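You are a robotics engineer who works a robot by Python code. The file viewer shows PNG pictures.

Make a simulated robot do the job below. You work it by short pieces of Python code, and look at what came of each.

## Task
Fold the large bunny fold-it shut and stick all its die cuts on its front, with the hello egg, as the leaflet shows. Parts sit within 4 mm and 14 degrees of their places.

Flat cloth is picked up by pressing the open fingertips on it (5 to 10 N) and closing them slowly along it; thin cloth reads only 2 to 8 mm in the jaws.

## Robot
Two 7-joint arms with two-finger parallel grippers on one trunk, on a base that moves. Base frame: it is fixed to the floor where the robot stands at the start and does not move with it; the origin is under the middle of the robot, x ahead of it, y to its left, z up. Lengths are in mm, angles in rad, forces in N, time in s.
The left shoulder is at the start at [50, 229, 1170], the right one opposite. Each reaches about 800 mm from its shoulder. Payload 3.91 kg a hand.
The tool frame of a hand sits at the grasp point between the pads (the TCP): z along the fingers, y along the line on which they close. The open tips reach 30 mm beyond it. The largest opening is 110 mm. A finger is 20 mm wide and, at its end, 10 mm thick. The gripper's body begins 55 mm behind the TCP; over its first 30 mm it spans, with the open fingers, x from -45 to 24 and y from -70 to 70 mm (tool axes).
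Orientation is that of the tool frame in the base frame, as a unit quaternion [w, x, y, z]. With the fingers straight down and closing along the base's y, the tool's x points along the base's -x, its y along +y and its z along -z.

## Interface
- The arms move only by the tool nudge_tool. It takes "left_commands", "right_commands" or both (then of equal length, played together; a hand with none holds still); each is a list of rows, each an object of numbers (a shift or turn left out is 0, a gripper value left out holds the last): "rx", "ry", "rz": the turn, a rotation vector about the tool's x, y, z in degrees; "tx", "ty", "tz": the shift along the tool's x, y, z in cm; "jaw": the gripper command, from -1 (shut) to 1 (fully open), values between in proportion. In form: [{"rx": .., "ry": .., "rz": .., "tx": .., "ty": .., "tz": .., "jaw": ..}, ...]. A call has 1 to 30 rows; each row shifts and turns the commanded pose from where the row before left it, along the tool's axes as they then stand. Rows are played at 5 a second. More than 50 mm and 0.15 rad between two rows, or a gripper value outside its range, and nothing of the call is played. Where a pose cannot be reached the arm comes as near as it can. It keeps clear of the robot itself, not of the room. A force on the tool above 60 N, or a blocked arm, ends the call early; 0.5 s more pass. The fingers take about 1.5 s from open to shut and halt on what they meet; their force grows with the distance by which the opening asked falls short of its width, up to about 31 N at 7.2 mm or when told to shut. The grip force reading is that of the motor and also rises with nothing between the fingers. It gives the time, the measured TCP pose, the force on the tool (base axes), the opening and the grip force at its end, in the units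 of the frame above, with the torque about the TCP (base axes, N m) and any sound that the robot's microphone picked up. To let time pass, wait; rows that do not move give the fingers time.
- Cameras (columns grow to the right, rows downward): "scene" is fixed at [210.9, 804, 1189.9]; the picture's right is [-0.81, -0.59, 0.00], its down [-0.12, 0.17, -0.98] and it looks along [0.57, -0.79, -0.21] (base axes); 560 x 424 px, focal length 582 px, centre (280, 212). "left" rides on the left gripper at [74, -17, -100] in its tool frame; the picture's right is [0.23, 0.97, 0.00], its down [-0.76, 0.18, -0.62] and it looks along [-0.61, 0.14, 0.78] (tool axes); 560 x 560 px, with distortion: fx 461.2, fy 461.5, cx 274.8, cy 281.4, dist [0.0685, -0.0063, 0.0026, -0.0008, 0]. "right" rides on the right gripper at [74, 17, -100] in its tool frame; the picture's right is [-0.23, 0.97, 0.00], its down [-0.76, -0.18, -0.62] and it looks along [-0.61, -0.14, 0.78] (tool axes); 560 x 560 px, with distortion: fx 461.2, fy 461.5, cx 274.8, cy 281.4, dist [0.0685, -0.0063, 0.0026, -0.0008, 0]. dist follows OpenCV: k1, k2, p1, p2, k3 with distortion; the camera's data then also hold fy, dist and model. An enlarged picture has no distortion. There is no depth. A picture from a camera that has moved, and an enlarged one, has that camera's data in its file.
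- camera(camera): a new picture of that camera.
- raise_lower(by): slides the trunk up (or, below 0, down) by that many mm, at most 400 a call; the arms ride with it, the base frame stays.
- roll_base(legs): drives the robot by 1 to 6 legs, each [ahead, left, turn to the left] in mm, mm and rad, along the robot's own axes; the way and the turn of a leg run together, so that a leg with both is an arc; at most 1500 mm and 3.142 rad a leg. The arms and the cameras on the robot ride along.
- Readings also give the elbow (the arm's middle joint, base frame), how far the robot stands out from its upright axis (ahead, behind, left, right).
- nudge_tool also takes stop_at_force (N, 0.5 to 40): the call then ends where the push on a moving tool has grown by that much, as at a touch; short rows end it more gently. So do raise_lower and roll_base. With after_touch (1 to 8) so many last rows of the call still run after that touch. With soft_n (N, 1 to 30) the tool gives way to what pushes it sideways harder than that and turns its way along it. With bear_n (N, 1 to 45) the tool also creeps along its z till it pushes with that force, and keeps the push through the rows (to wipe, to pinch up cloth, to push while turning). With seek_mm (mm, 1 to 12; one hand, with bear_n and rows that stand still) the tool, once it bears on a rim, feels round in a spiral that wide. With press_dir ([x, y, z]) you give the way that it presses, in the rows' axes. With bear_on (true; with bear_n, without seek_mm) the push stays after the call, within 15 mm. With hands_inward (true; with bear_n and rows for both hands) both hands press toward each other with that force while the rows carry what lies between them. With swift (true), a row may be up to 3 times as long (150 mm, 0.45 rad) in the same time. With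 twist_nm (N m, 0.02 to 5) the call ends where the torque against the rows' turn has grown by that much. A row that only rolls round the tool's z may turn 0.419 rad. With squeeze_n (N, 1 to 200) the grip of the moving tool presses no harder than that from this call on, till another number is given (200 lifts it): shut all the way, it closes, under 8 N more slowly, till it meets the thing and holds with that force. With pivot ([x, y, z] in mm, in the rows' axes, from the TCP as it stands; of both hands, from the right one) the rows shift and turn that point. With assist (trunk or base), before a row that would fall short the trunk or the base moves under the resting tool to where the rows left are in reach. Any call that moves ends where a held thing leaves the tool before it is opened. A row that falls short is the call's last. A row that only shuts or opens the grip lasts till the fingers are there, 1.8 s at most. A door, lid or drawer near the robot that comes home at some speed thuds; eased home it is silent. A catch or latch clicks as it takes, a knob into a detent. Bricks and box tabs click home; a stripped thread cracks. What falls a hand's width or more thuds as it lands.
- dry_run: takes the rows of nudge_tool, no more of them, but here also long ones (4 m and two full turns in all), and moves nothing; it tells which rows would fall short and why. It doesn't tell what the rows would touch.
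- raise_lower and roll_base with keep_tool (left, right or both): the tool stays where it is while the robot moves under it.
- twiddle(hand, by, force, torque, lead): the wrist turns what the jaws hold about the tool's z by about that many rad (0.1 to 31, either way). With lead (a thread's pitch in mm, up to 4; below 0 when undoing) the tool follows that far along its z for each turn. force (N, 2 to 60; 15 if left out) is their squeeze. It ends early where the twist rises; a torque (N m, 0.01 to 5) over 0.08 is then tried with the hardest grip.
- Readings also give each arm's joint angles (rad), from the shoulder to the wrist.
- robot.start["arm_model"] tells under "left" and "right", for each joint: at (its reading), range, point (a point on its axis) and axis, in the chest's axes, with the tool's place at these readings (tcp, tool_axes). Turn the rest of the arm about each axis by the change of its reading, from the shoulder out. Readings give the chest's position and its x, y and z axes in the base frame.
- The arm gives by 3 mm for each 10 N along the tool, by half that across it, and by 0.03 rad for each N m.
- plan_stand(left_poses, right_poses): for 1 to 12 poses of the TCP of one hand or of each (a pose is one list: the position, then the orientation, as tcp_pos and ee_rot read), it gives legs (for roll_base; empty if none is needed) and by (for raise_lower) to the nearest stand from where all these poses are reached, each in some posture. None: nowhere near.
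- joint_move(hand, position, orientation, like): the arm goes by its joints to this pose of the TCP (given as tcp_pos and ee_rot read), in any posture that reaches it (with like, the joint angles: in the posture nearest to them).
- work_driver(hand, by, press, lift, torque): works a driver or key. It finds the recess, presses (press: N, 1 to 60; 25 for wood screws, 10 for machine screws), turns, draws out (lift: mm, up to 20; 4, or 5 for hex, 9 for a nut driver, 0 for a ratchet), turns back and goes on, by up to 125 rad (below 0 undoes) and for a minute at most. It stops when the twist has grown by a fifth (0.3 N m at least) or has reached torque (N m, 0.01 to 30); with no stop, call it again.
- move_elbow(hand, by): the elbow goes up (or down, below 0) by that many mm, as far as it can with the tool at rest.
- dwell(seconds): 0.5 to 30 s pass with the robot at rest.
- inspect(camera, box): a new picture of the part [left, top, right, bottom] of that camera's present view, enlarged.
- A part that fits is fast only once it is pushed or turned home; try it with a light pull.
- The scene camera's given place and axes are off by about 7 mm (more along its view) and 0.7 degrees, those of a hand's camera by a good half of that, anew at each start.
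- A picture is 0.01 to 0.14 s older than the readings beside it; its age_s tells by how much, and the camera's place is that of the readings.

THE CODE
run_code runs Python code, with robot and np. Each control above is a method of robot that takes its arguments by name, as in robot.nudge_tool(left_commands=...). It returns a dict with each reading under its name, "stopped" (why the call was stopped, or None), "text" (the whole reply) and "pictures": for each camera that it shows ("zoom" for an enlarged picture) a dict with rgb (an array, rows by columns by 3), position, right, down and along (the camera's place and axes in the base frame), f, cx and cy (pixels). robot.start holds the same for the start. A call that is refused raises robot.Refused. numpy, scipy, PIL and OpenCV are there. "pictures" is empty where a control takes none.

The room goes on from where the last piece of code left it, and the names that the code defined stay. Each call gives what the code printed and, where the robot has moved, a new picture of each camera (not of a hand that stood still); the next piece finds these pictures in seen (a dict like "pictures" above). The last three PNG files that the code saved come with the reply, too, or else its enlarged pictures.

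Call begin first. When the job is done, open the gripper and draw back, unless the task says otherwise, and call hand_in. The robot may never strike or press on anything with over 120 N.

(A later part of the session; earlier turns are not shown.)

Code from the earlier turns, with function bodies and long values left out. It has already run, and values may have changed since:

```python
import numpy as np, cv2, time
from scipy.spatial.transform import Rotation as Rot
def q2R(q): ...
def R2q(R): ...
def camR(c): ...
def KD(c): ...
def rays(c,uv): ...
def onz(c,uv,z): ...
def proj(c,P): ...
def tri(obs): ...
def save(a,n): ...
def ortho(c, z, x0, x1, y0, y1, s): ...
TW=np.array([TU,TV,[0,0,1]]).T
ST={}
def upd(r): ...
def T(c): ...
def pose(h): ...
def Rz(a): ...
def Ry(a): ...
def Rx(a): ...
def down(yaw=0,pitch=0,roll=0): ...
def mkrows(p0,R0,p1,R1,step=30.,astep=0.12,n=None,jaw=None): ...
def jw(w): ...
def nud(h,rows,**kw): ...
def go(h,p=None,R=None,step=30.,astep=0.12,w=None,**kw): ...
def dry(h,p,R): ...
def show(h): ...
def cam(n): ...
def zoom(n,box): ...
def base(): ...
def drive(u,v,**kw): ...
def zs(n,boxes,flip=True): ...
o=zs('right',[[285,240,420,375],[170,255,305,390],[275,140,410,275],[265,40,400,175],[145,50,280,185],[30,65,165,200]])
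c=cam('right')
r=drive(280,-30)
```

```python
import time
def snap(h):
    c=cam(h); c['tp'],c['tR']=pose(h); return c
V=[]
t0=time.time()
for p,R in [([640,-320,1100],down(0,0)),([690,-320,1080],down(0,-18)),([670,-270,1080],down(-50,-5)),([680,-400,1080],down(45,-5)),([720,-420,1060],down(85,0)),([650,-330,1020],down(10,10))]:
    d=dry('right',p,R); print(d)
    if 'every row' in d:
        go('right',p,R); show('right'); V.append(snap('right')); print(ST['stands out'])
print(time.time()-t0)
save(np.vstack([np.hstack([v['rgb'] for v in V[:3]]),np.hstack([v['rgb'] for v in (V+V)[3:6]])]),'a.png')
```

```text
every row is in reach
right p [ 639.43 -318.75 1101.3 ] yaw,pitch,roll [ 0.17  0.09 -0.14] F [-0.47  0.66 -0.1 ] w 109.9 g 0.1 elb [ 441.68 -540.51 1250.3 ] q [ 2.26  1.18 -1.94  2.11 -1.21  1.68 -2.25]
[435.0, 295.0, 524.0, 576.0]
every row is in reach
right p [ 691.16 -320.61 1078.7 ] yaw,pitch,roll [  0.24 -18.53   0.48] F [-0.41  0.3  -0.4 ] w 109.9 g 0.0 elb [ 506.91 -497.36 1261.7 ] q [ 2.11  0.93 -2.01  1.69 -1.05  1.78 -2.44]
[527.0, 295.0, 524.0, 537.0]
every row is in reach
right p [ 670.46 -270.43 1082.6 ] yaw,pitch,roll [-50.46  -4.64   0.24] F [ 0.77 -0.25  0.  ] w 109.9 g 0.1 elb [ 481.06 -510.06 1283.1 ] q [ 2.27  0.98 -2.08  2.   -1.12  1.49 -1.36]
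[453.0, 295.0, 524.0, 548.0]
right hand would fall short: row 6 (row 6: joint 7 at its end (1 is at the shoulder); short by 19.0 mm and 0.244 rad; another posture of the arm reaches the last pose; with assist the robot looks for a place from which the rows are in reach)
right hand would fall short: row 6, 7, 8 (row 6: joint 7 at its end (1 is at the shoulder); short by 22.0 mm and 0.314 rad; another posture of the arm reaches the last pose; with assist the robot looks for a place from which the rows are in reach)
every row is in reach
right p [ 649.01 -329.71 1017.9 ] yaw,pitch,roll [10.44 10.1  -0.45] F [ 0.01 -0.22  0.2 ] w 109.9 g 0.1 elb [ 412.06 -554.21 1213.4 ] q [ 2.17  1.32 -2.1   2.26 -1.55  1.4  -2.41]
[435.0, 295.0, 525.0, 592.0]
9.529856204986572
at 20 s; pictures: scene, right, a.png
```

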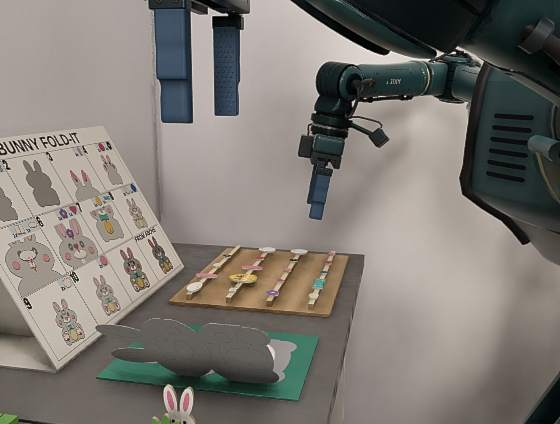

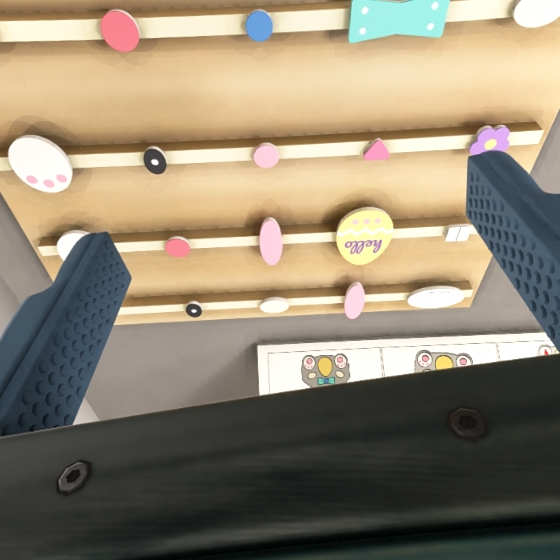

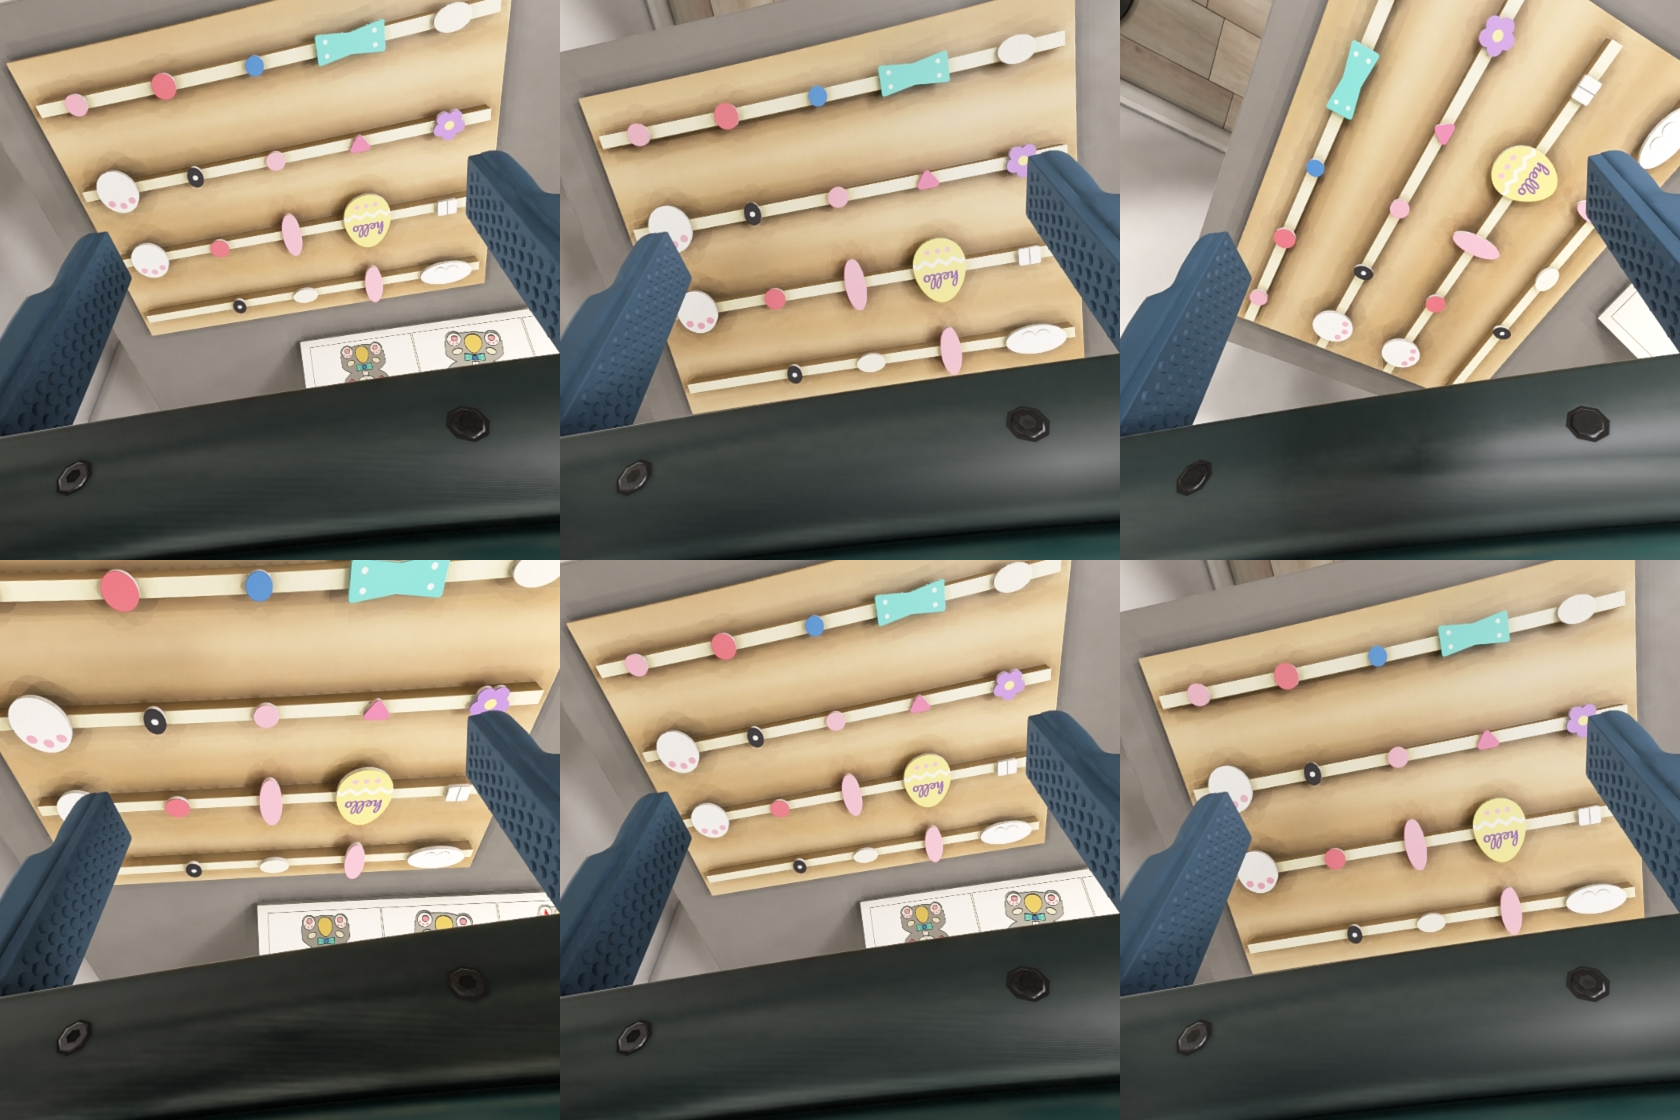

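```python
for p,R in [([700,-270,1040],down(-60,0)),([740,-260,1050],down(-95,-8)),([770,-290,1060],down(-135,-10)),([770,-330,1060],down(-175,-20)),([740,-320,1000],down(-110,0)),([700,-320,1010],down(-25,-12,10)),([700,-340,1030],down(25,-12,-5))]:
    p0,R0=pose('right'); d=dry('right',p,R); print(d)
    if 'every row' in d:
        go('right',p,R); show('right'); V.append(snap('right')); print(ST['stands out'])
print(len(V))
W_=V[4:]+V
save(np.vstack([np.hstack([v['rgb'] for v in W_[:4]]),np.hstack([v['rgb'] for v in W_[4:8]])]),'a.png')
```

```text
every row is in reach
right p [ 701.23 -271.37 1039.9 ] yaw,pitch,roll [-59.96  -0.37  -0.36] F [ 0.14 -0.17  1.  ] w 109.9 g 0.1 elb [ 506.3  -497.74 1273.3 ] q [ 2.14  0.92 -2.08  1.95 -1.26  1.42 -1.18]
[487.0, 295.0, 524.0, 535.0]
every row is in reach
right p [ 740.01 -260.26 1052.  ] yaw,pitch,roll [-95.12  -8.09   0.34] F [-0.22 -0.23 -0.5 ] w 109.9 g 0.1 elb [ 514.39 -488.38 1276.7 ] q [ 2.14  0.87 -2.1   1.8  -1.15  1.31 -0.7 ]
[529.0, 295.0, 524.0, 528.0]
every row is in reach
right p [ 769.32 -289.74 1058.  ] yaw,pitch,roll [-135.     -9.8    -0.01] F [-0.73  0.34  0.2 ] w 109.9 g 0.1 elb [ 507.03 -489.04 1282.6 ] q [ 2.2   0.89 -2.18  1.73 -1.19  1.25 -0.09]
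[563.0, 295.0, 524.0, 532.0]
every row is in reach
right p [ 771.02 -329.78 1061.1 ] yaw,pitch,roll [-174.88  -19.93   -0.03] F [ 0.06 -0.36  0.1 ] w 109.9 g 0.0 elb [ 472.49 -522.84 1258.2 ] q [ 2.2   1.06 -2.13  1.89 -1.51  1.21  0.69]
[547.0, 295.0, 525.0, 562.0]
every row is in reach
right p [ 739.79 -322.01  997.5 ] yaw,pitch,roll [-110.12   -0.      0.  ] F [ 0.12 -0.94 -0.3 ] w 109.9 g 0.0 elb [ 508.72 -504.15 1246.2 ] q [ 2.04  0.96 -2.13  1.79 -1.34  1.36 -0.49]
[528.0, 295.0, 524.0, 545.0]
every row is in reach
right p [ 699.96 -318.52 1011.3 ] yaw,pitch,roll [-24.79 -11.74  10.05] F [0.13 0.05 1.1 ] w 109.9 g 0.0 elb [ 473.54 -535.78 1214.7 ] q [ 1.93  1.13 -1.94  1.83 -1.17  1.43 -2.06]
[489.0, 295.0, 524.0, 570.0]
every row is in reach
right p [ 700.4  -339.89 1032.2 ] yaw,pitch,roll [ 25.25 -11.91  -4.85] F [ 0.29 -0.57 -0.1 ] w 109.9 g 0.0 elb [ 505.42 -507.47 1240.3 ] q [ 2.01  0.98 -1.98  1.83 -1.35  1.7  -2.8 ]
[500.0, 295.0, 524.0, 546.0]
11
at 35 s; pictures: scene, right
```

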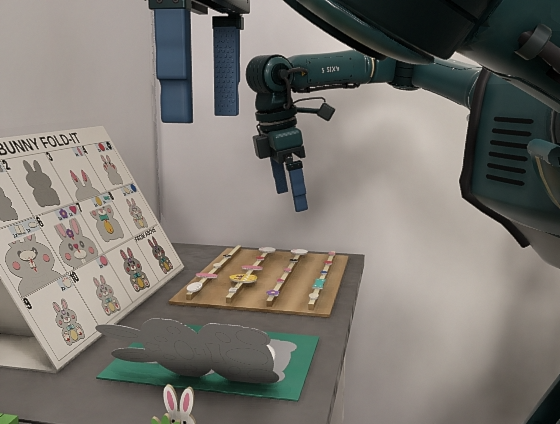

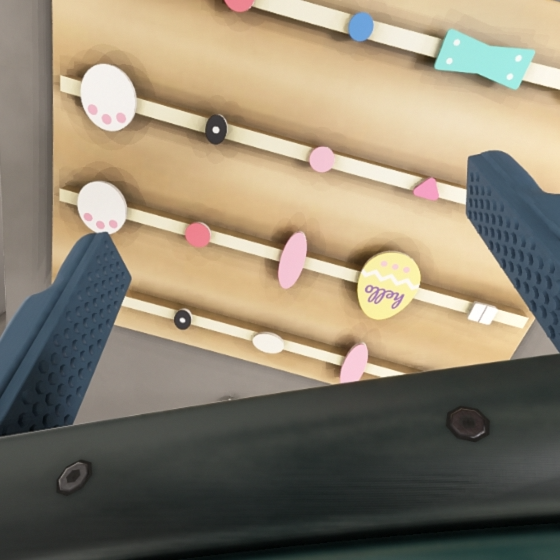

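```python
print(tri([(V[0],(195,177)),(V[1],(192,214)),(V[2],(243,272)),(V[3],(155,161)),(V[10],(216,129))]))
print(tri([(V[0],(255,65)),(V[1],(257,96)),(V[2],(195,168)),(V[3],(259,25)),(V[10],(361,26))]))
o=[ortho(v,876,600,880,-520,-160,1.1) for v in V]; o.append(o[0]*0)
save(np.vstack([np.hstack(o[i:i+4]) for i in (0,4,8)]),'b.png')
save(ortho(V[1],876,600,880,-520,-160,3),'c.png')
```

```text
(array([ 701.98, -393.27,  887.71]), [0.85, 1.36, 2.23, 2.28, 1.08])
(array([ 638.77, -332.28,  887.37]), [1.2, 1.25, 2.48, 2.74, 0.51])
at 35 s; pictures: b.png, c.png
```

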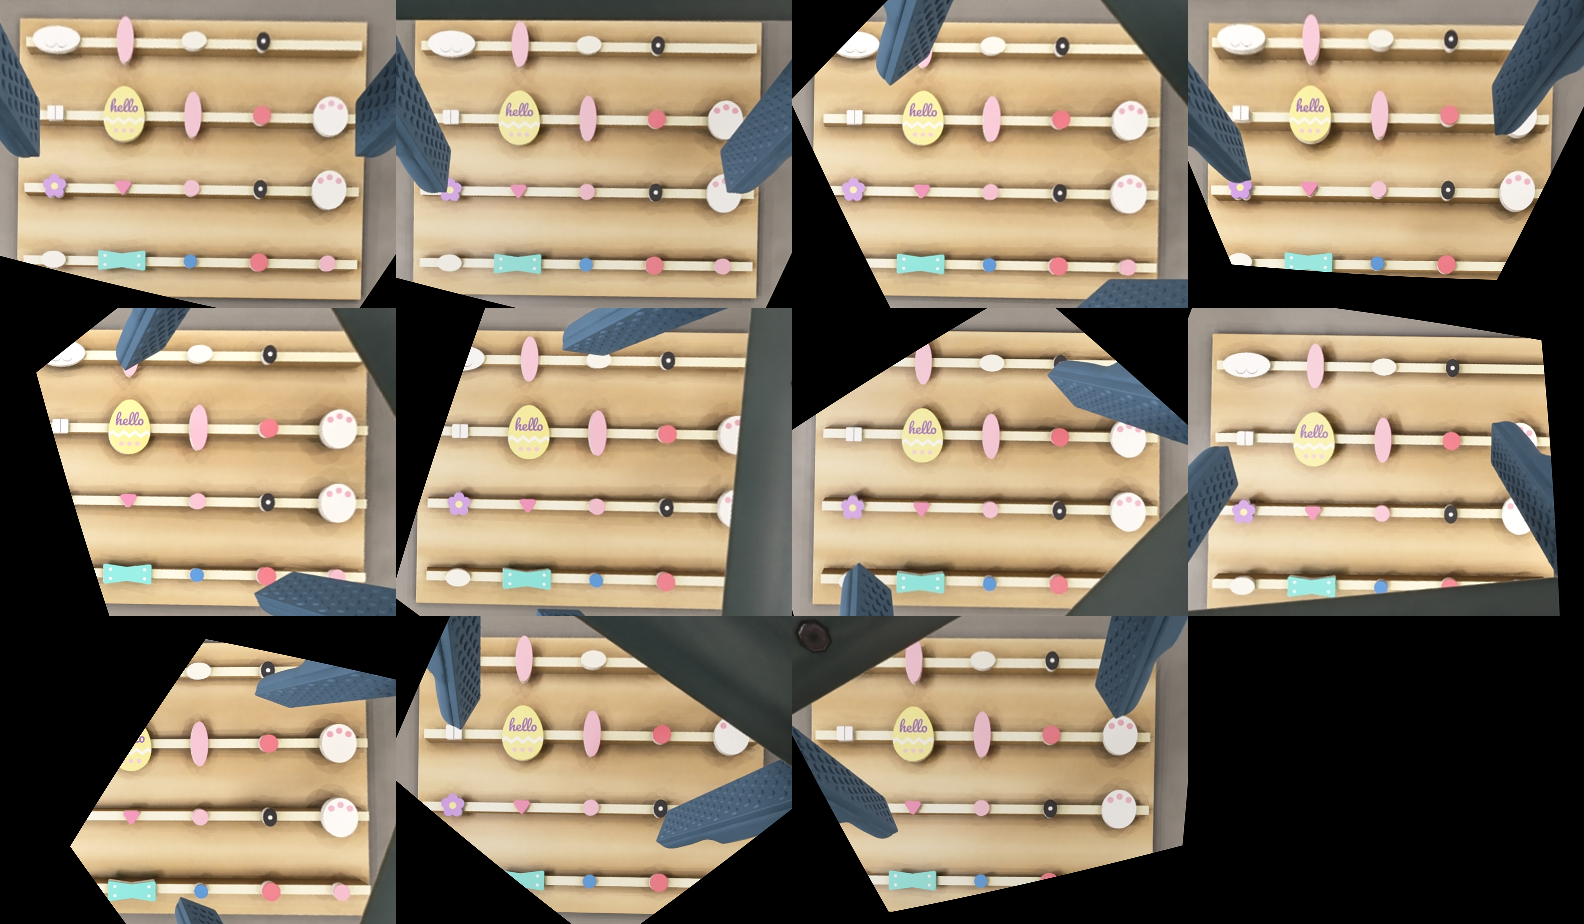

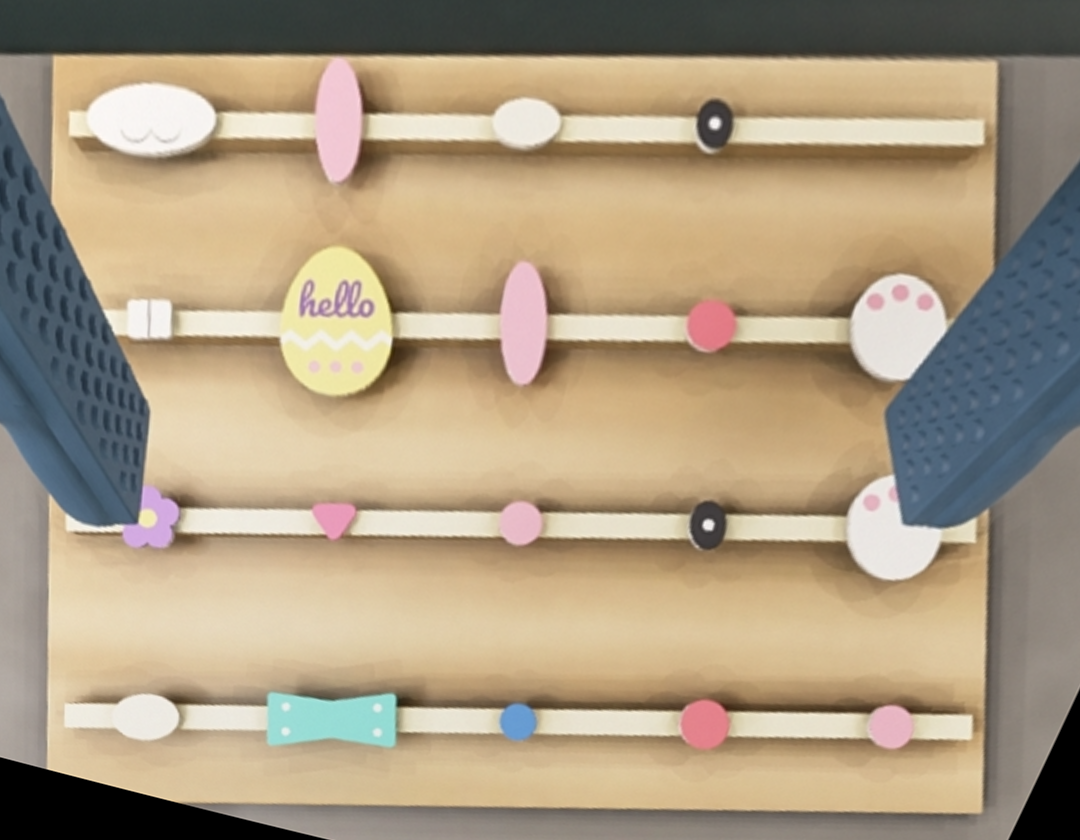

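```python
from scipy.optimize import least_squares
from scipy import ndimage as ndi
def c2w(px,py): return np.array([880-py/3,-160-px/3,876.])
F0={'knot':(518,721),'chk1':(704,724),'chk2':(711,325),'pad1':(890,726),'pad2':(520,522),'eye1':(708,525),'eye2':(714,124),'flow':(148,517),'ear1':(523,323),'ear2':(339,120),'bow':(332,719),'nose':(334,518),'egg':(336,323)}
FP={k:onz(V[1],proj(V[1],c2w(*v)),886)[0] for k,v in F0.items()}
def cmask(k,im):
    f=im.astype(float); r,g,b=f[...,0],f[...,1],f[...,2]
    if k=='knot': return b-r>45
    if k.startswith('chk'): return (r-g>62)&(b>g-12)
    if k.startswith(('pad','ear')): return (r-g>22)&(b>g-3)
    if k=='nose': return (r-g>45)&(b>g)
    if k.startswith('eye'): return ndi.binary_fill_holes(f.max(2)<135)
    if k=='flow': return ndi.binary_fill_holes((b-g>30)&(r>g+5))
    if k=='bow': return ndi.binary_fill_holes(g-r>35)
def blob(c,k,P,half=30,s=5):
    im=ortho(c,P[2],P[0]-half,P[0]+half,P[1]-half,P[1]+half,s)
    m=ndi.binary_opening(cmask(k,im),iterations=2); lab,n=ndi.label(m)
    best=None
    for i in range(1,n+1):
        yy,xx=np.nonzero(lab==i); A=len(yy)/s/s
        q=np.array([P[0]+half-(yy.mean()+.5)/s,P[1]+half-(xx.mean()+.5)/s,P[2]])
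        if A>40 and np.linalg.norm(q-P)<12 and (best is None or A>best[1]): best=(q,A)
    return best
obs=[]
for k in FP:
    if k=='egg': continue
    res=[(i,blob(v,k,FP[k])) for i,v in enumerate(V)]; res=[(i,b) for i,b in res if b]
    med=np.median([b[1] for i,b in res]); print(k,[(i,round(b[1])) for i,b in res])
    for i,b in res:
        if abs(b[1]/med-1)<0.1: obs.append((i,k,proj(V[i],b[0])[0]))
keys=sorted({o[1] for o in obs})
# nominal mount
MR=np.mean([v['tR'].T@camR(v) for v in V],0); Mp=np.mean([v['tR'].T@(v['position']-v['tp']) for v in V],0)
print(Mp,np.std([v['tR'].T@(v['position']-v['tp']) for v in V],0)); 
def fixc(c,x):
    d=dict(c); R=c['tR']@Rot.from_rotvec(x[3:6]).as_matrix()@c['tR'].T@camR(c)
    d['position']=c['position']+c['tR']@x[:3]; d['right'],d['down'],d['along']=R.T; return d
def resid(x):
    cs=[fixc(v,x) for v in V]; P=x[6:].reshape(-1,3)
    return np.concatenate([proj(cs[i],P[keys.index(k)])[0]-uv for i,k,uv in obs])
x0=np.r_[np.zeros(6),np.concatenate([FP[k] for k in keys])]
s=least_squares(resid,x0,loss='soft_l1',x_scale=np.r_[1,1,1,.003,.003,.003,np.ones(len(x0)-6)])
print(s.x[:3],np.degrees(s.x[3:6]),'rms',np.sqrt(np.mean(s.fun**2)))
for k,p in zip(keys,s.x[6:].reshape(-1,3)): print(k,p)
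e=s.fun.reshape(-1,2)
for i in range(len(V)): 
    m=[j for j,o in enumerate(obs) if o[0]==i]; print(i,len(m),e[m].mean(0),e[m].std(0))
XC=s.x[:6].copy()
```

```text
knot [(0, 104), (1, 103), (2, 107), (3, 106), (4, 109), (5, 107), (6, 105), (7, 101), (8, 108), (9, 107), (10, 103)]
chk1 [(0, 198), (1, 195), (2, 201), (3, 198), (4, 203), (5, 198), (6, 197), (7, 75), (8, 200), (9, 200), (10, 49)]
chk2 [(0, 193), (1, 196), (2, 196), (3, 198), (4, 200), (5, 204), (6, 200), (7, 199), (8, 199), (9, 203), (10, 195)]
pad1 [(0, 148), (1, 147), (2, 149), (4, 96), (8, 149)]
pad2 [(0, 139), (1, 141), (2, 145), (3, 144), (4, 150), (5, 149), (6, 143), (7, 141), (8, 145), (9, 145), (10, 142)]
eye1 [(0, 376), (1, 340), (2, 178), (3, 502), (4, 160), (5, 423), (6, 482), (7, 442), (8, 544), (10, 547)]
eye2 [(0, 439), (1, 372), (2, 203), (3, 153), (4, 288), (5, 152), (7, 326), (8, 138), (9, 2673), (10, 516)]
flow [(0, 276), (1, 179), (2, 276), (3, 201), (5, 278), (6, 275), (7, 279), (9, 279)]
ear1 [(0, 450), (1, 452), (2, 456), (3, 453), (4, 469), (5, 468), (6, 455), (7, 451), (8, 453), (9, 461), (10, 455)]
ear2 [(0, 457), (1, 448), (3, 478), (5, 453), (6, 402), (7, 449), (9, 454), (10, 413)]
bow [(0, 609), (1, 599), (2, 614), (3, 585), (4, 626), (5, 622), (6, 623), (7, 628), (8, 615), (9, 362), (10, 597)]
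nose [(0, 115), (1, 114), (2, 115), (3, 116), (4, 117), (5, 116), (6, 114), (7, 115), (8, 111), (9, 114), (10, 113)]
[  73.57   17.47 -100.7 ] [1.12 0.91 0.83]
[ 3.07  0.73 -4.21] [0.09 0.86 0.36] rms 1.1193422287713213
bow [ 634.45 -271.41  879.71]
chk1 [ 632.   -396.39  879.22]
chk2 [ 765.61 -398.95  878.38]
ear1 [ 766.44 -336.16  878.36]
ear2 [ 833.61 -275.08  879.55]
eye1 [ 702.37 -396.08  875.16]
eye2 [ 832.22 -403.62  873.76]
flow [ 702.28 -210.19  880.88]
knot [ 633.15 -333.61  879.43]
nose [ 701.69 -272.43  879.64]
pad1 [ 631.02 -458.03  880.55]
pad2 [ 699.78 -334.92  879.22]
0 10 [-0.18 -0.65] [0.85 0.6 ]
1 9 [-0.29  0.98] [0.26 0.14]
2 9 [-0.06 -0.  ] [0.55 0.39]
3 8 [0.07 0.38] [0.44 0.46]
4 8 [-0.26  1.93] [1.68 1.23]
5 10 [ 0.36 -0.54] [0.42 0.34]
6 8 [-0.47  1.63] [0.34 0.31]
7 10 [ 0.33 -0.58] [0.25 0.66]
8 8 [-0.59 -1.63] [1.62 1.76]
9 8 [ 0.55 -0.62] [1.02 0.79]
10 7 [ 0.5  -0.18] [0.47 0.9 ]
at 35 s; pictures: none, as the robot has not moved
```

```python
obs=[o for o in obs if not o[1].startswith('eye') and not (o[1]=='ear2' and o[0] in (6,10)) and not (o[1]=='bow' and o[0] in (3,10))]
keys=sorted({o[1] for o in obs}); nK=len(keys)
def jig(c,y):
    d=dict(c); Rj=Rot.from_rotvec(y[3:]).as_matrix(); d['position']=c['position']+y[:3]; d['right'],d['down'],d['along']=(Rj@camR(c)).T; return d
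def resid2(x):
    Y=x[6+3*nK:].reshape(-1,6); cs=[jig(fixc(v,x),y) for v,y in zip(V,Y)]; P=x[6:6+3*nK].reshape(-1,3)
    return np.concatenate([(proj(cs[i],P[keys.index(k)])[0]-uv)/0.25 for i,k,uv in obs]+[(Y/[.7,.7,.7,.0015,.0015,.0015]).ravel(),x[:6]/[4,4,4,.007,.007,.007]])
x0=np.r_[np.zeros(6),np.concatenate([FP[k] for k in keys]),np.zeros(6*len(V))]
s=least_squares(resid2,x0,loss='soft_l1',x_scale='jac')
print(s.x[:3],np.degrees(s.x[3:6]),'rms',np.sqrt(np.mean(s.fun[:2*len(obs)]**2))*.25)
print('sd',np.sqrt(np.diag(np.linalg.inv(s.jac.T@s.jac)))[:9])
for k,p in zip(keys,s.x[6:6+3*nK].reshape(-1,3)): print(k,p)
print(s.x[6+3*nK:].reshape(-1,6)*[1,1,1,57,57,57]); XC=s.x[:6].copy()
r=robot.camera(camera='right'); print(r['text'],r.keys())
for i in range(8):
    nud('right',[dict(tz=0.5*(-1)**i)]); c=cam('right'); p,R=pose('right'); r=upd(robot.dwell(seconds=0.5)); p2,_=pose('right'); c2=cam('right')
    print(p,p2,c['position'],c2['position'],np.array(ST['right_joint angles'])*1000,np.array(ST['chest position'])@TW)
```

```text
[-0.33 -3.    1.4 ] [-0.39  0.76 -0.01] rms 0.08907554458303134
sd [1.1  0.78 2.04 0.   0.   0.   0.82 0.74 2.11]
bow [ 636.88 -273.02  881.18]
chk1 [ 635.09 -394.59  881.21]
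chk2 [ 764.65 -396.67  880.83]
ear1 [ 765.52 -335.82  880.44]
ear2 [ 831.24 -275.98  881.09]
flow [ 702.62 -213.14  881.26]
knot [ 635.96 -333.73  881.12]
nose [ 702.54 -273.95  880.93]
pad1 [ 634.1  -455.24  881.23]
pad2 [ 700.73 -334.75  880.83]
[[-0.72 -0.39  0.26 -0.05  0.02  0.06]
 [ 0.44 -0.54 -0.12 -0.03 -0.04 -0.02]
 [-0.2   0.36  0.62 -0.04 -0.    0.11]
 [ 0.37  0.13  0.31  0.01  0.03 -0.04]
 [-0.08 -1.32 -0.36 -0.05  0.   -0.02]
 [ 0.18  0.04 -0.26  0.   -0.    0.04]
 [-0.95 -0.03 -0.16 -0.03  0.06 -0.01]
 [ 0.31  0.15 -0.47  0.   -0.01  0.05]
 [ 2.85  0.09  1.73  0.11 -0.11 -1.1 ]
 [-0.07  0.33 -0.81  0.03 -0.03  0.04]
 [-0.53  0.47  0.12  0.06  0.04 -0.15]]
taken dict_keys(['stopped', 'text', 'taken', 'pictures'])
[ 698.46 -340.97 1026.7 ] [ 698.37 -340.93 1026.5 ] [ 642.77 -339.82 1136.1 ] [ 642.68 -339.78 1135.9 ] [ 2004.   984. -1986.  1838. -1363.  1689. -2794.] [ 281.99  -30.68 1167.1 ]
[ 700.48 -339.48 1030.5 ] [ 700.44 -339.57 1030.6 ] [ 644.24 -337.85 1141.7 ] [ 644.29 -337.99 1141.8 ] [ 2007.   979. -1979.  1831. -1356.  1698. -2796.] [ 281.99  -30.68 1167.1 ]
[ 700.48 -341.14 1025.7 ] [ 700.75 -341.04 1025.8 ] [ 642.35 -339.07 1136.9 ] [ 642.52 -338.93 1136.9 ] [ 2000.   983. -1983.  1834. -1363.  1689. -2794.] [ 281.99  -30.68 1167.1 ]
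[ 700.76 -339.83 1031.4 ] [ 700.31 -339.85 1031.  ] [ 644.45 -337.62 1143.  ] [ 643.92 -337.82 1142.6 ] [ 2005.   979. -1976.  1831. -1356.  1700. -2794.] [ 281.99  -30.68 1167.1 ]
[ 699.45 -340.99 1025.5 ] [ 699.32 -341.04 1025.7 ] [ 643.82 -338.76 1137.5 ] [ 643.64 -338.68 1137.7 ] [ 1997.   981. -1979.  1833. -1365.  1691. -2796.] [ 281.99  -30.68 1167.1 ]
[ 700.5  -340.38 1029.2 ] [ 700.46 -340.47 1029.3 ] [ 644.01 -337.86 1141.6 ] [ 643.88 -337.91 1141.6 ] [ 2002.   979. -1974.  1829. -1358.  1700. -2794.] [ 281.99  -30.68 1167.1 ]
[ 699.75 -340.58 1024.9 ] [ 699.71 -340.67 1025.  ] [ 642.9  -337.89 1136.5 ] [ 642.95 -338.02 1136.6 ] [ 1995.   983. -1976.  1836. -1365.  1693. -2793.] [ 281.99  -30.68 1167.1 ]
[ 701.23 -339.06 1030.7 ] [ 701.06 -339.42 1030.3 ] [ 645.15 -336.84 1143.6 ] [ 645.03 -337.34 1143.2 ] [ 2000.   979. -1969.  1829. -1358.  1703. -2794.] [ 281.99  -30.68 1167.1 ]
at 44 s; pictures: scene
```

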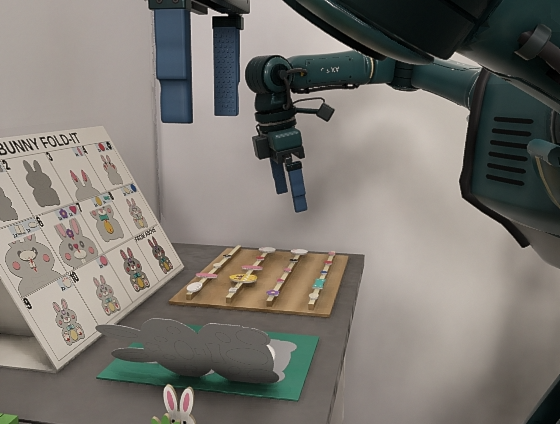

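```python
src3=r'''
MP=np.array([74.,17,-100])
def mountR():
    a=np.array([-0.6075,-0.1426,0.7814]); r=np.array([-0.2279,0.9737,0.0]); a/=np.linalg.norm(a); r-=a*(a@r); r/=np.linalg.norm(r)
    return np.array([r,np.cross(a,r),a]).T
def snap(h='right',wait=True):
    if wait: upd(robot.dwell(seconds=0.5))
    c=cam(h); c['tp'],c['tR']=pose(h)
    return fixc(c,XC) if h=='right' else c
def zsnap(c,box,h='right'):
    z=zoom(h,box); z['tp'],z['tR']=c['tp'],c['tR']
    return fixc(z,XC) if h=='right' else z
'''
exec(src3); print(MR, mountR())
C=[]
for p,R in [([700,-150,1080],down(40,-5)),([680,-40,1080],down(0,-10))]:
    d=dry('right',p,R); print(d)
    if 'every row' in d:
        go('right',p,R); show('right'); C.append(snap())
save(np.hstack([c['rgb'] for c in C]),'a.png')
save(np.hstack([ortho(c,860,600,880,-130,150,2.5) for c in C]),'b.png')
z=zoom('scene',[90,300,330,410]); save(z['rgb'],'c.png')
```

```text
[[-0.23 -0.76 -0.61]
 [ 0.97 -0.18 -0.14]
 [-0.   -0.62  0.78]] [[-0.23 -0.76 -0.61]
 [ 0.97 -0.18 -0.14]
 [ 0.   -0.62  0.78]]
every row is in reach
right p [ 699.98 -148.41 1080.6 ] yaw,pitch,roll [39.99 -5.02 -0.2 ] F [-0.03  0.89 -0.3 ] w 109.9 g 0.1 elb [ 582.47 -404.66 1282.9 ] q [ 2.01  0.56 -1.79  1.8  -1.17  1.58 -2.65]
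every row is in reach
right p [ 678.67  -41.61 1080.2 ] yaw,pitch,roll [-0.21 -9.99 -0.04] F [-0.07 -0.63  0.3 ] w 109.9 g 0.0 elb [ 610.95 -322.4  1295.9 ] q [ 2.01  0.26 -1.81  1.62 -0.98  1.49 -1.87]
at 48 s; pictures: scene, right, a.png, b.png, c.png
```

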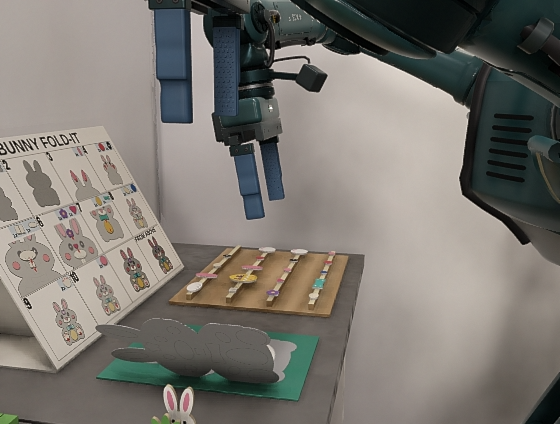

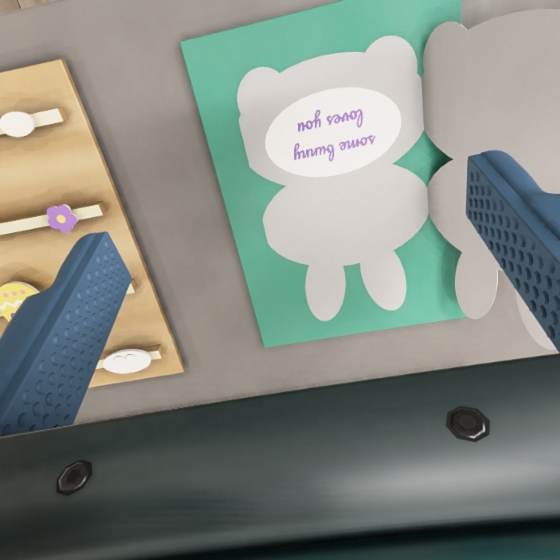

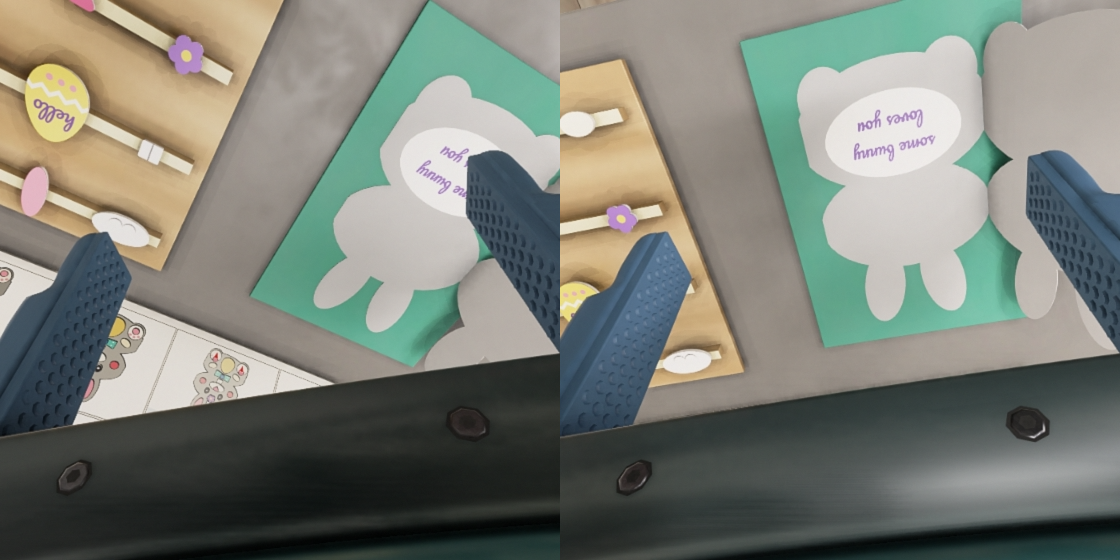

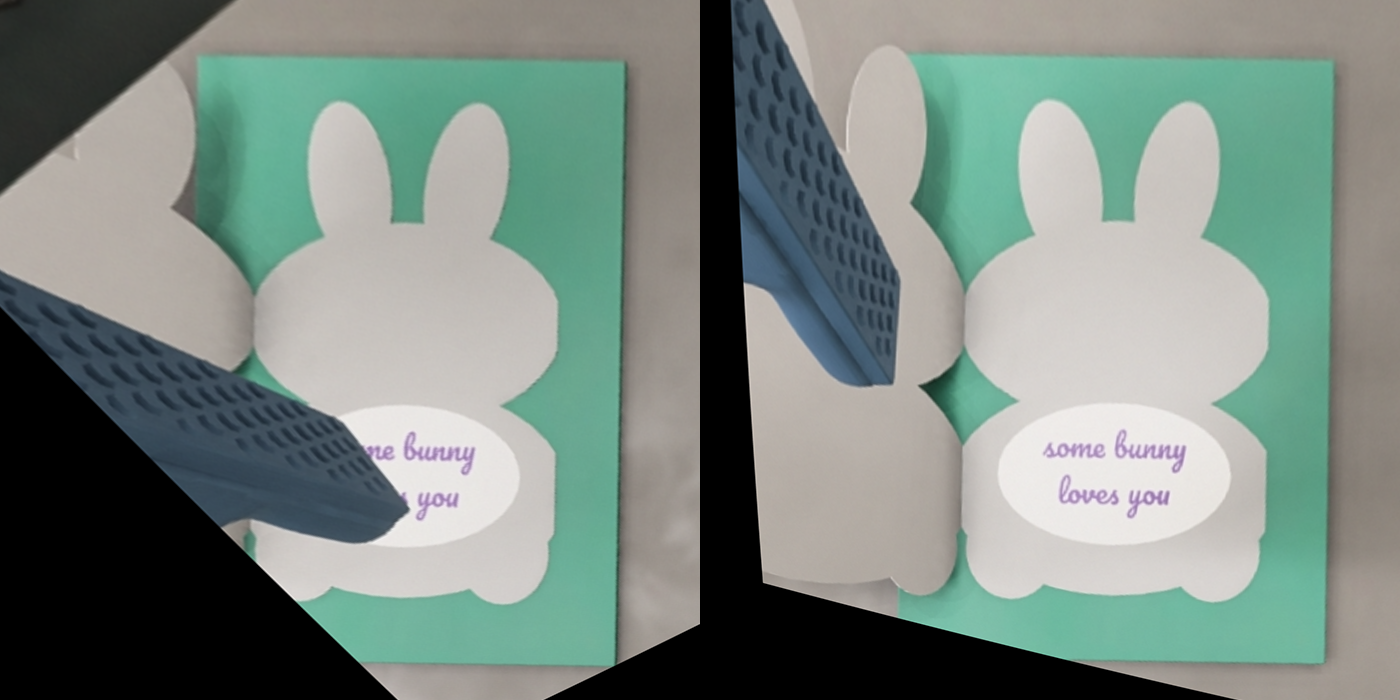

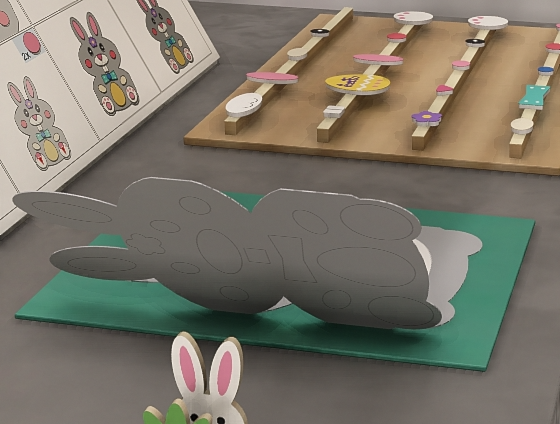

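```python
print('mat',tri([(C[0],(252,296)),(C[1],(265,347))]),tri([(C[0],(431,1)),(C[1],(181,41))]))
print('ear base',tri([(C[0],(318,306)),(C[1],(328,321))]))
print('lower ear tip',tri([(C[1],(476,320)),(z,(50,259))]))
LL=T(robot.start['pictures']['left'])
print('upper ear tip',tri([(LL,(386,375)),(z,(13,198))]))
print('neck upper',tri([(LL,(368,283)),(z,(249,211))]))
print('neck lower',tri([(LL,(334,281)),(z,(286,298)),(C[1],(455,160))]))
print('body corner',tri([(LL,(398,309)),(z,(207,184))]))
print('hinge',onz(C[1],[(421,70),(424,125),(427,190),(428,215)],863))
# fingertips of the open right hand in tool frame
zf=zsnap(C[1],[60,200,160,300]); zg=zsnap(C[1],[440,130,540,230]); save(np.hstack([zf['rgb'],zg['rgb']]),'a.png')
```

```text
mat (array([ 847.83, -100.33,  870.6 ]), [0.27, 0.27]) (array([614.68, -96.7 , 869.1 ]), [0.2, 0.2])
ear base (array([835.69, -44.06, 865.  ]), [1.03, 1.03])
lower ear tip (array([839.9 ,  64.43, 890.89]), [0.84, 0.84])
upper ear tip (array([832.7 , 102.64, 936.02]), [3.89, 3.89])
neck upper (array([711.19,  94.28, 926.96]), [17.36, 17.36])
neck lower (array([719.97,  59.2 , 878.01]), [1.13, 0.58, 1.27])
body corner (array([724.93, 119.4 , 951.92]), [12.68, 12.68])
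hinge [[664.36  45.17 863.  ]
 [697.99  44.79 863.  ]
 [743.    43.69 863.  ]
 [762.02  43.05 863.  ]]
at 48 s; pictures: a.png
```

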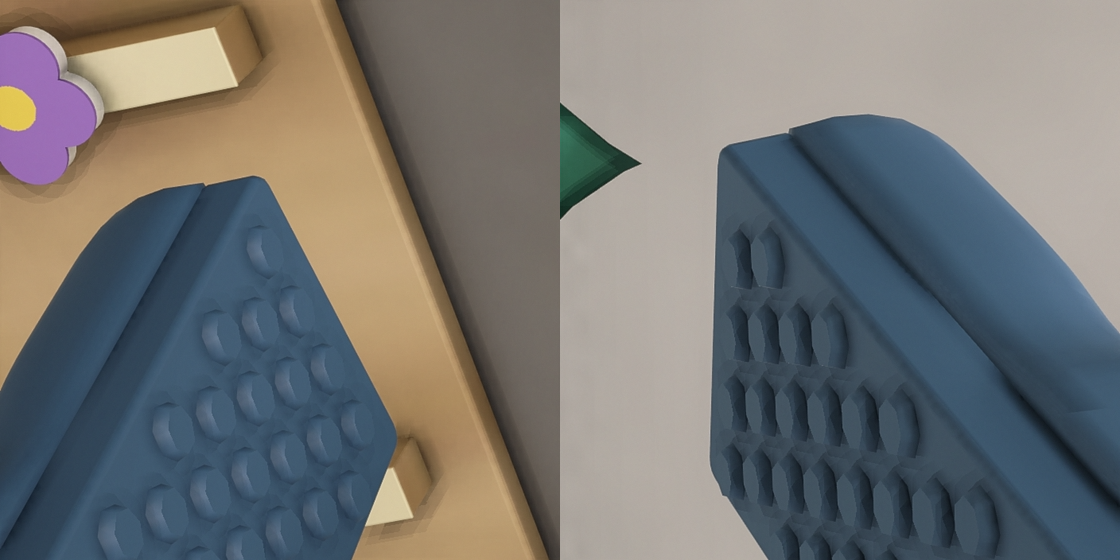

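```python
def tool2w(c,P): return c['tp']+np.atleast_2d(P)@c['tR'].T
cc=C[1]; tR=camR(cc)@(Rot.from_rotvec(XC[3:]).as_matrix()@MR).T; tp=cc['position']-tR@(MP+XC[:3])
for zz,P in ((zf,[[10,-55,30],[-10,-55,30]]),(zg,[[10,55,30],[-10,55,30]])): print(proj(zz,tp+np.array(P)@tR.T))
go('right',[690,-240,1060],down(35,5)); show('right')
print(dry('left',[716,150,1060],down(90)))
go('left',[716,150,1060],down(90),w=55); show('left')
go('left',[716,150,965],down(90),step=15,stop_at_force=4); show('left')
```

```text
[[269.61 161.21]
 [411.63 431.62]]
[[130.55 127.07]
 [126.37 461.36]]
right p [ 689.81 -240.38 1059.4 ] yaw,pitch,roll [35.41  4.99  0.15] F [ 0.17  0.36 -0.2 ] w 109.9 g 0.1 elb [ 511.   -499.26 1255.9 ] q [ 2.04  0.94 -1.87  2.03 -1.32  1.45 -2.71]
every row is in reach
left p [ 715.96  148.23 1060.6 ] yaw,pitch,roll [90.42  0.03 -0.25] F [-0.04 -0.31 -0.7 ] w 55.1 g 0.1 elb [ 553.81  399.57 1248.1 ] q [ 1.93  0.78 -1.75  1.87 -1.32  1.56 -0.5 ]
left p [716.51 149.64 965.6 ] yaw,pitch,roll [89.6   0.03  0.16] F [-0.15  0.4  -0.2 ] w 55.1 g 0.0 elb [ 562.22  401.29 1208.5 ] q [ 1.77  0.78 -1.86  1.9  -1.48  1.39 -0.49]
at 57 s; pictures: scene, right, left
```

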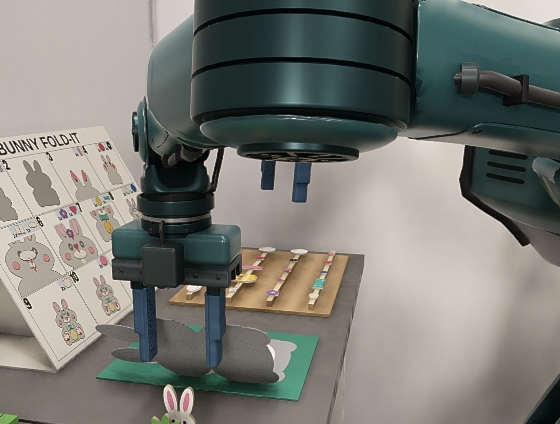

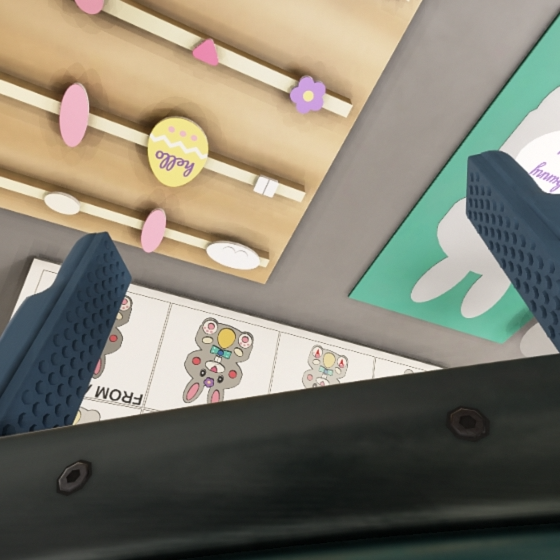

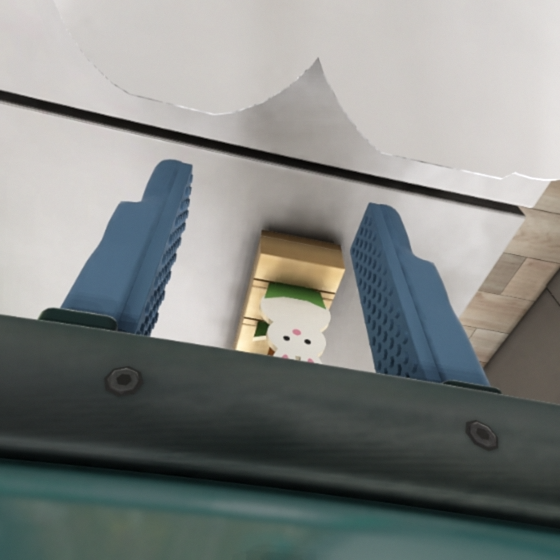

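```python
go('left',[716,90,965],down(90),step=4,stop_at_force=5); show('left')
a=cam('scene'); b=cam('left')
go('left',[716,45,965],down(90),step=4,stop_at_force=5); show('left')
save(np.hstack([np.pad(a['rgb'],((0,136),(0,0),(0,0))),b['rgb']]),'a.png')
```

```text
STOPPED stopped in row 10 (left hand): the force on the tool changed by as much as was asked; the commanded pose now lies on the row's line, as far along as the tool got
left p [716.56 118.41 965.3 ] yaw,pitch,roll [90.1   0.1   0.06] F [-0.02  0.67  1.7 ] w 55.1 g 0.2 elb [ 581.88  382.13 1211.2 ] q [ 1.75  0.7  -1.84  1.88 -1.48  1.39 -0.41]
STOPPED stopped in row 2 (left hand): the force on the tool changed by as much as was asked; the commanded pose now lies on the row's line, as far along as the tool got
left p [716.71 119.44 967.2 ] yaw,pitch,roll [90.1  -0.03  0.25] F [-0.    1.66  2.4 ] w 55.0 g 0.0 elb [ 580.32  378.77 1210.5 ] q [ 1.75  0.69 -1.84  1.87 -1.48  1.39 -0.41]
at 61 s; pictures: scene, left, a.png
```

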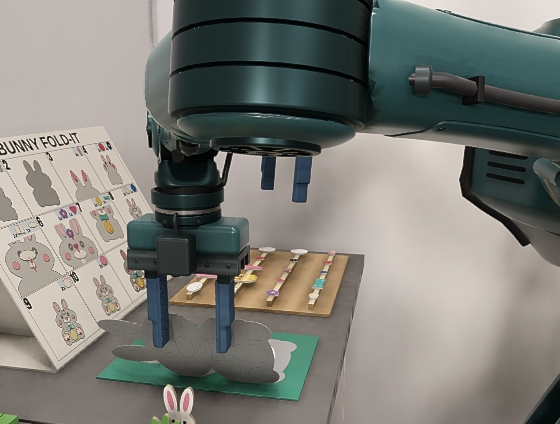

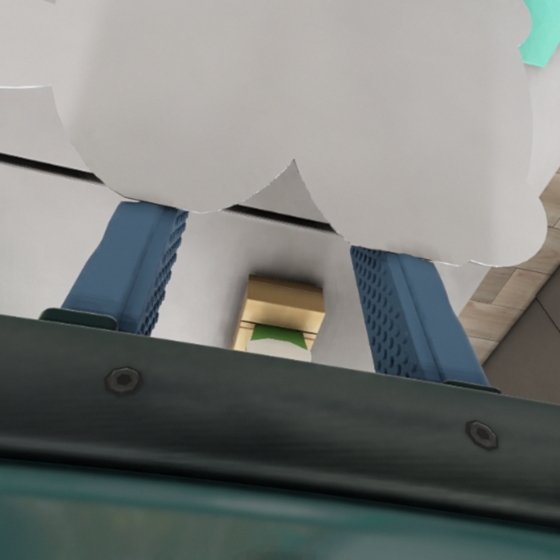

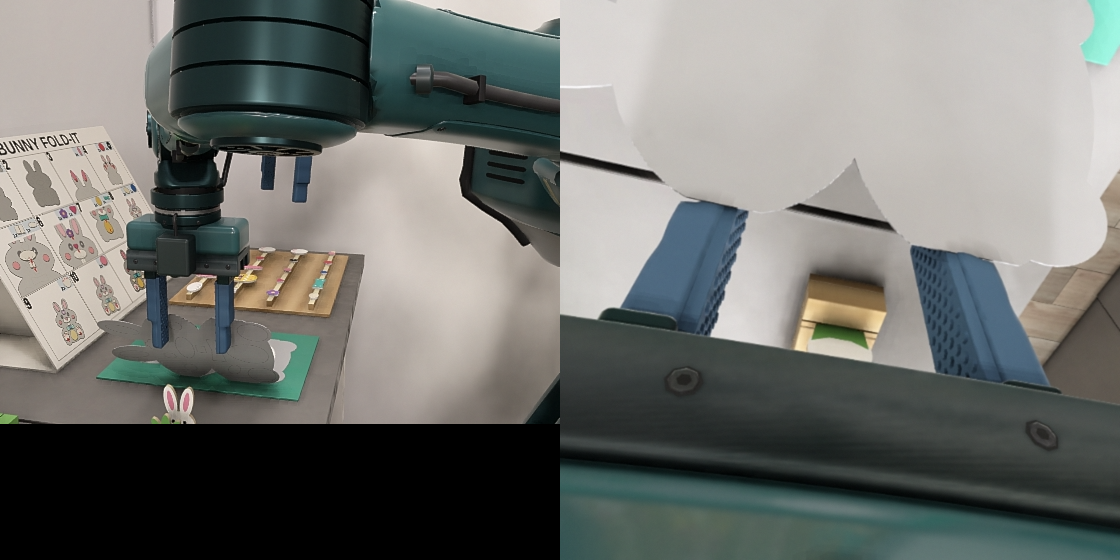

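```python
def path(h,pts,R=None,step=4,**kw):
    p0,R0=pose(h); rows=[]
    if R is None: R=R0
    for p in pts:
        rows+=mkrows(p0,R0,p,R,step); p0=np.array(p,float); R0=R
    for i in range(0,len(rows),30):
        r=nud(h,rows[i:i+30],**kw)
        if r['stopped']: break
    return r
path('left',[[716.5,122,971]],down(90),step=4); show('left')
pts=[[716.5,44+10+121*np.cos(np.radians(a)),969+125*(np.sin(np.radians(a))-np.sin(np.radians(57)))+2] for a in range(60,91,5)]
print(np.array(pts))
path('left',pts,down(90),step=4,stop_at_force=5); show('left')
```

```text
left p [716.39 119.7  967.9 ] yaw,pitch,roll [90.11  0.12 -0.19] F [-0.07 -0.63 -0.1 ] w 55.3 g 0.0 elb [ 576.7   381.67 1208.6 ] q [ 1.76  0.7  -1.84  1.89 -1.48  1.39 -0.41]
[[716.5  114.5  974.42]
 [716.5  105.14 979.45]
 [716.5   95.38 983.63]
 [716.5   85.32 986.91]
 [716.5   75.01 989.27]
 [716.5   64.55 990.69]
 [716.5   54.   991.17]]
left p [716.08  56.56 993.6 ] yaw,pitch,roll [89.6   0.22 -0.13] F [ 0.46 -0.43  0.1 ] w 55.3 g 0.0 elb [ 605.25  332.48 1219.5 ] q [ 1.77  0.52 -1.77  1.81 -1.42  1.43 -0.31]
at 66 s; pictures: scene, left
```

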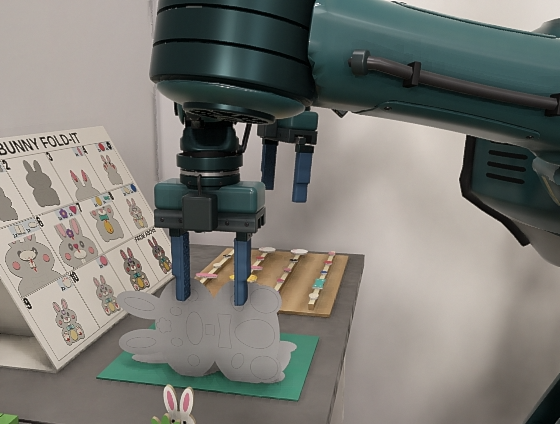

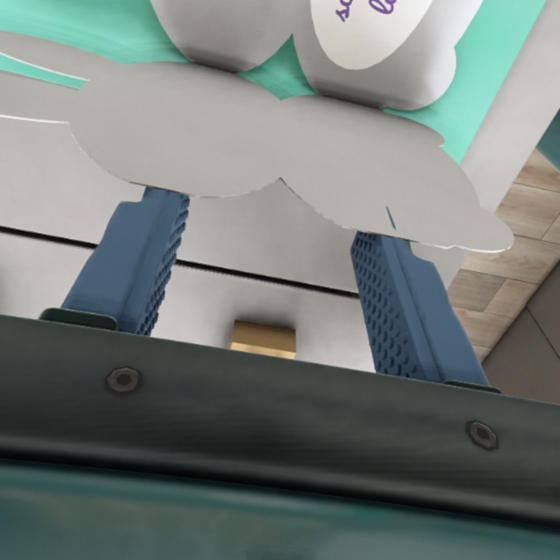

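```python
pts=[[716,44+12+98*np.cos(np.radians(a)),866+30+98*np.sin(np.radians(a))] for a in range(95,171,5)]
path('left',pts[:8],down(90),step=5,stop_at_force=5); show('left'); a=cam('scene')
path('left',pts[8:],down(90),step=5,stop_at_force=5); show('left')
save(np.hstack([a['rgb'],zoom('scene',[90,270,330,410])['rgb']]),'a.png')
```

```text
left p [714.43  -6.84 970.7 ] yaw,pitch,roll [90.26 -0.38  0.17] F [-1.15 -0.35 -0.1 ] w 55.3 g 0.0 elb [ 630.92  277.12 1213.8 ] q [ 1.73  0.32 -1.79  1.7  -1.43  1.38 -0.22]
left p [715.15 -42.34 911.6 ] yaw,pitch,roll [90.17  0.18 -0.29] F [-0.13 -0.05 -1.2 ] w 55.3 g 0.0 elb [ 639.33  235.84 1178.7 ] q [ 1.62  0.19 -1.85  1.58 -1.52  1.31 -0.19]
at 74 s; pictures: scene, left, a.png
```

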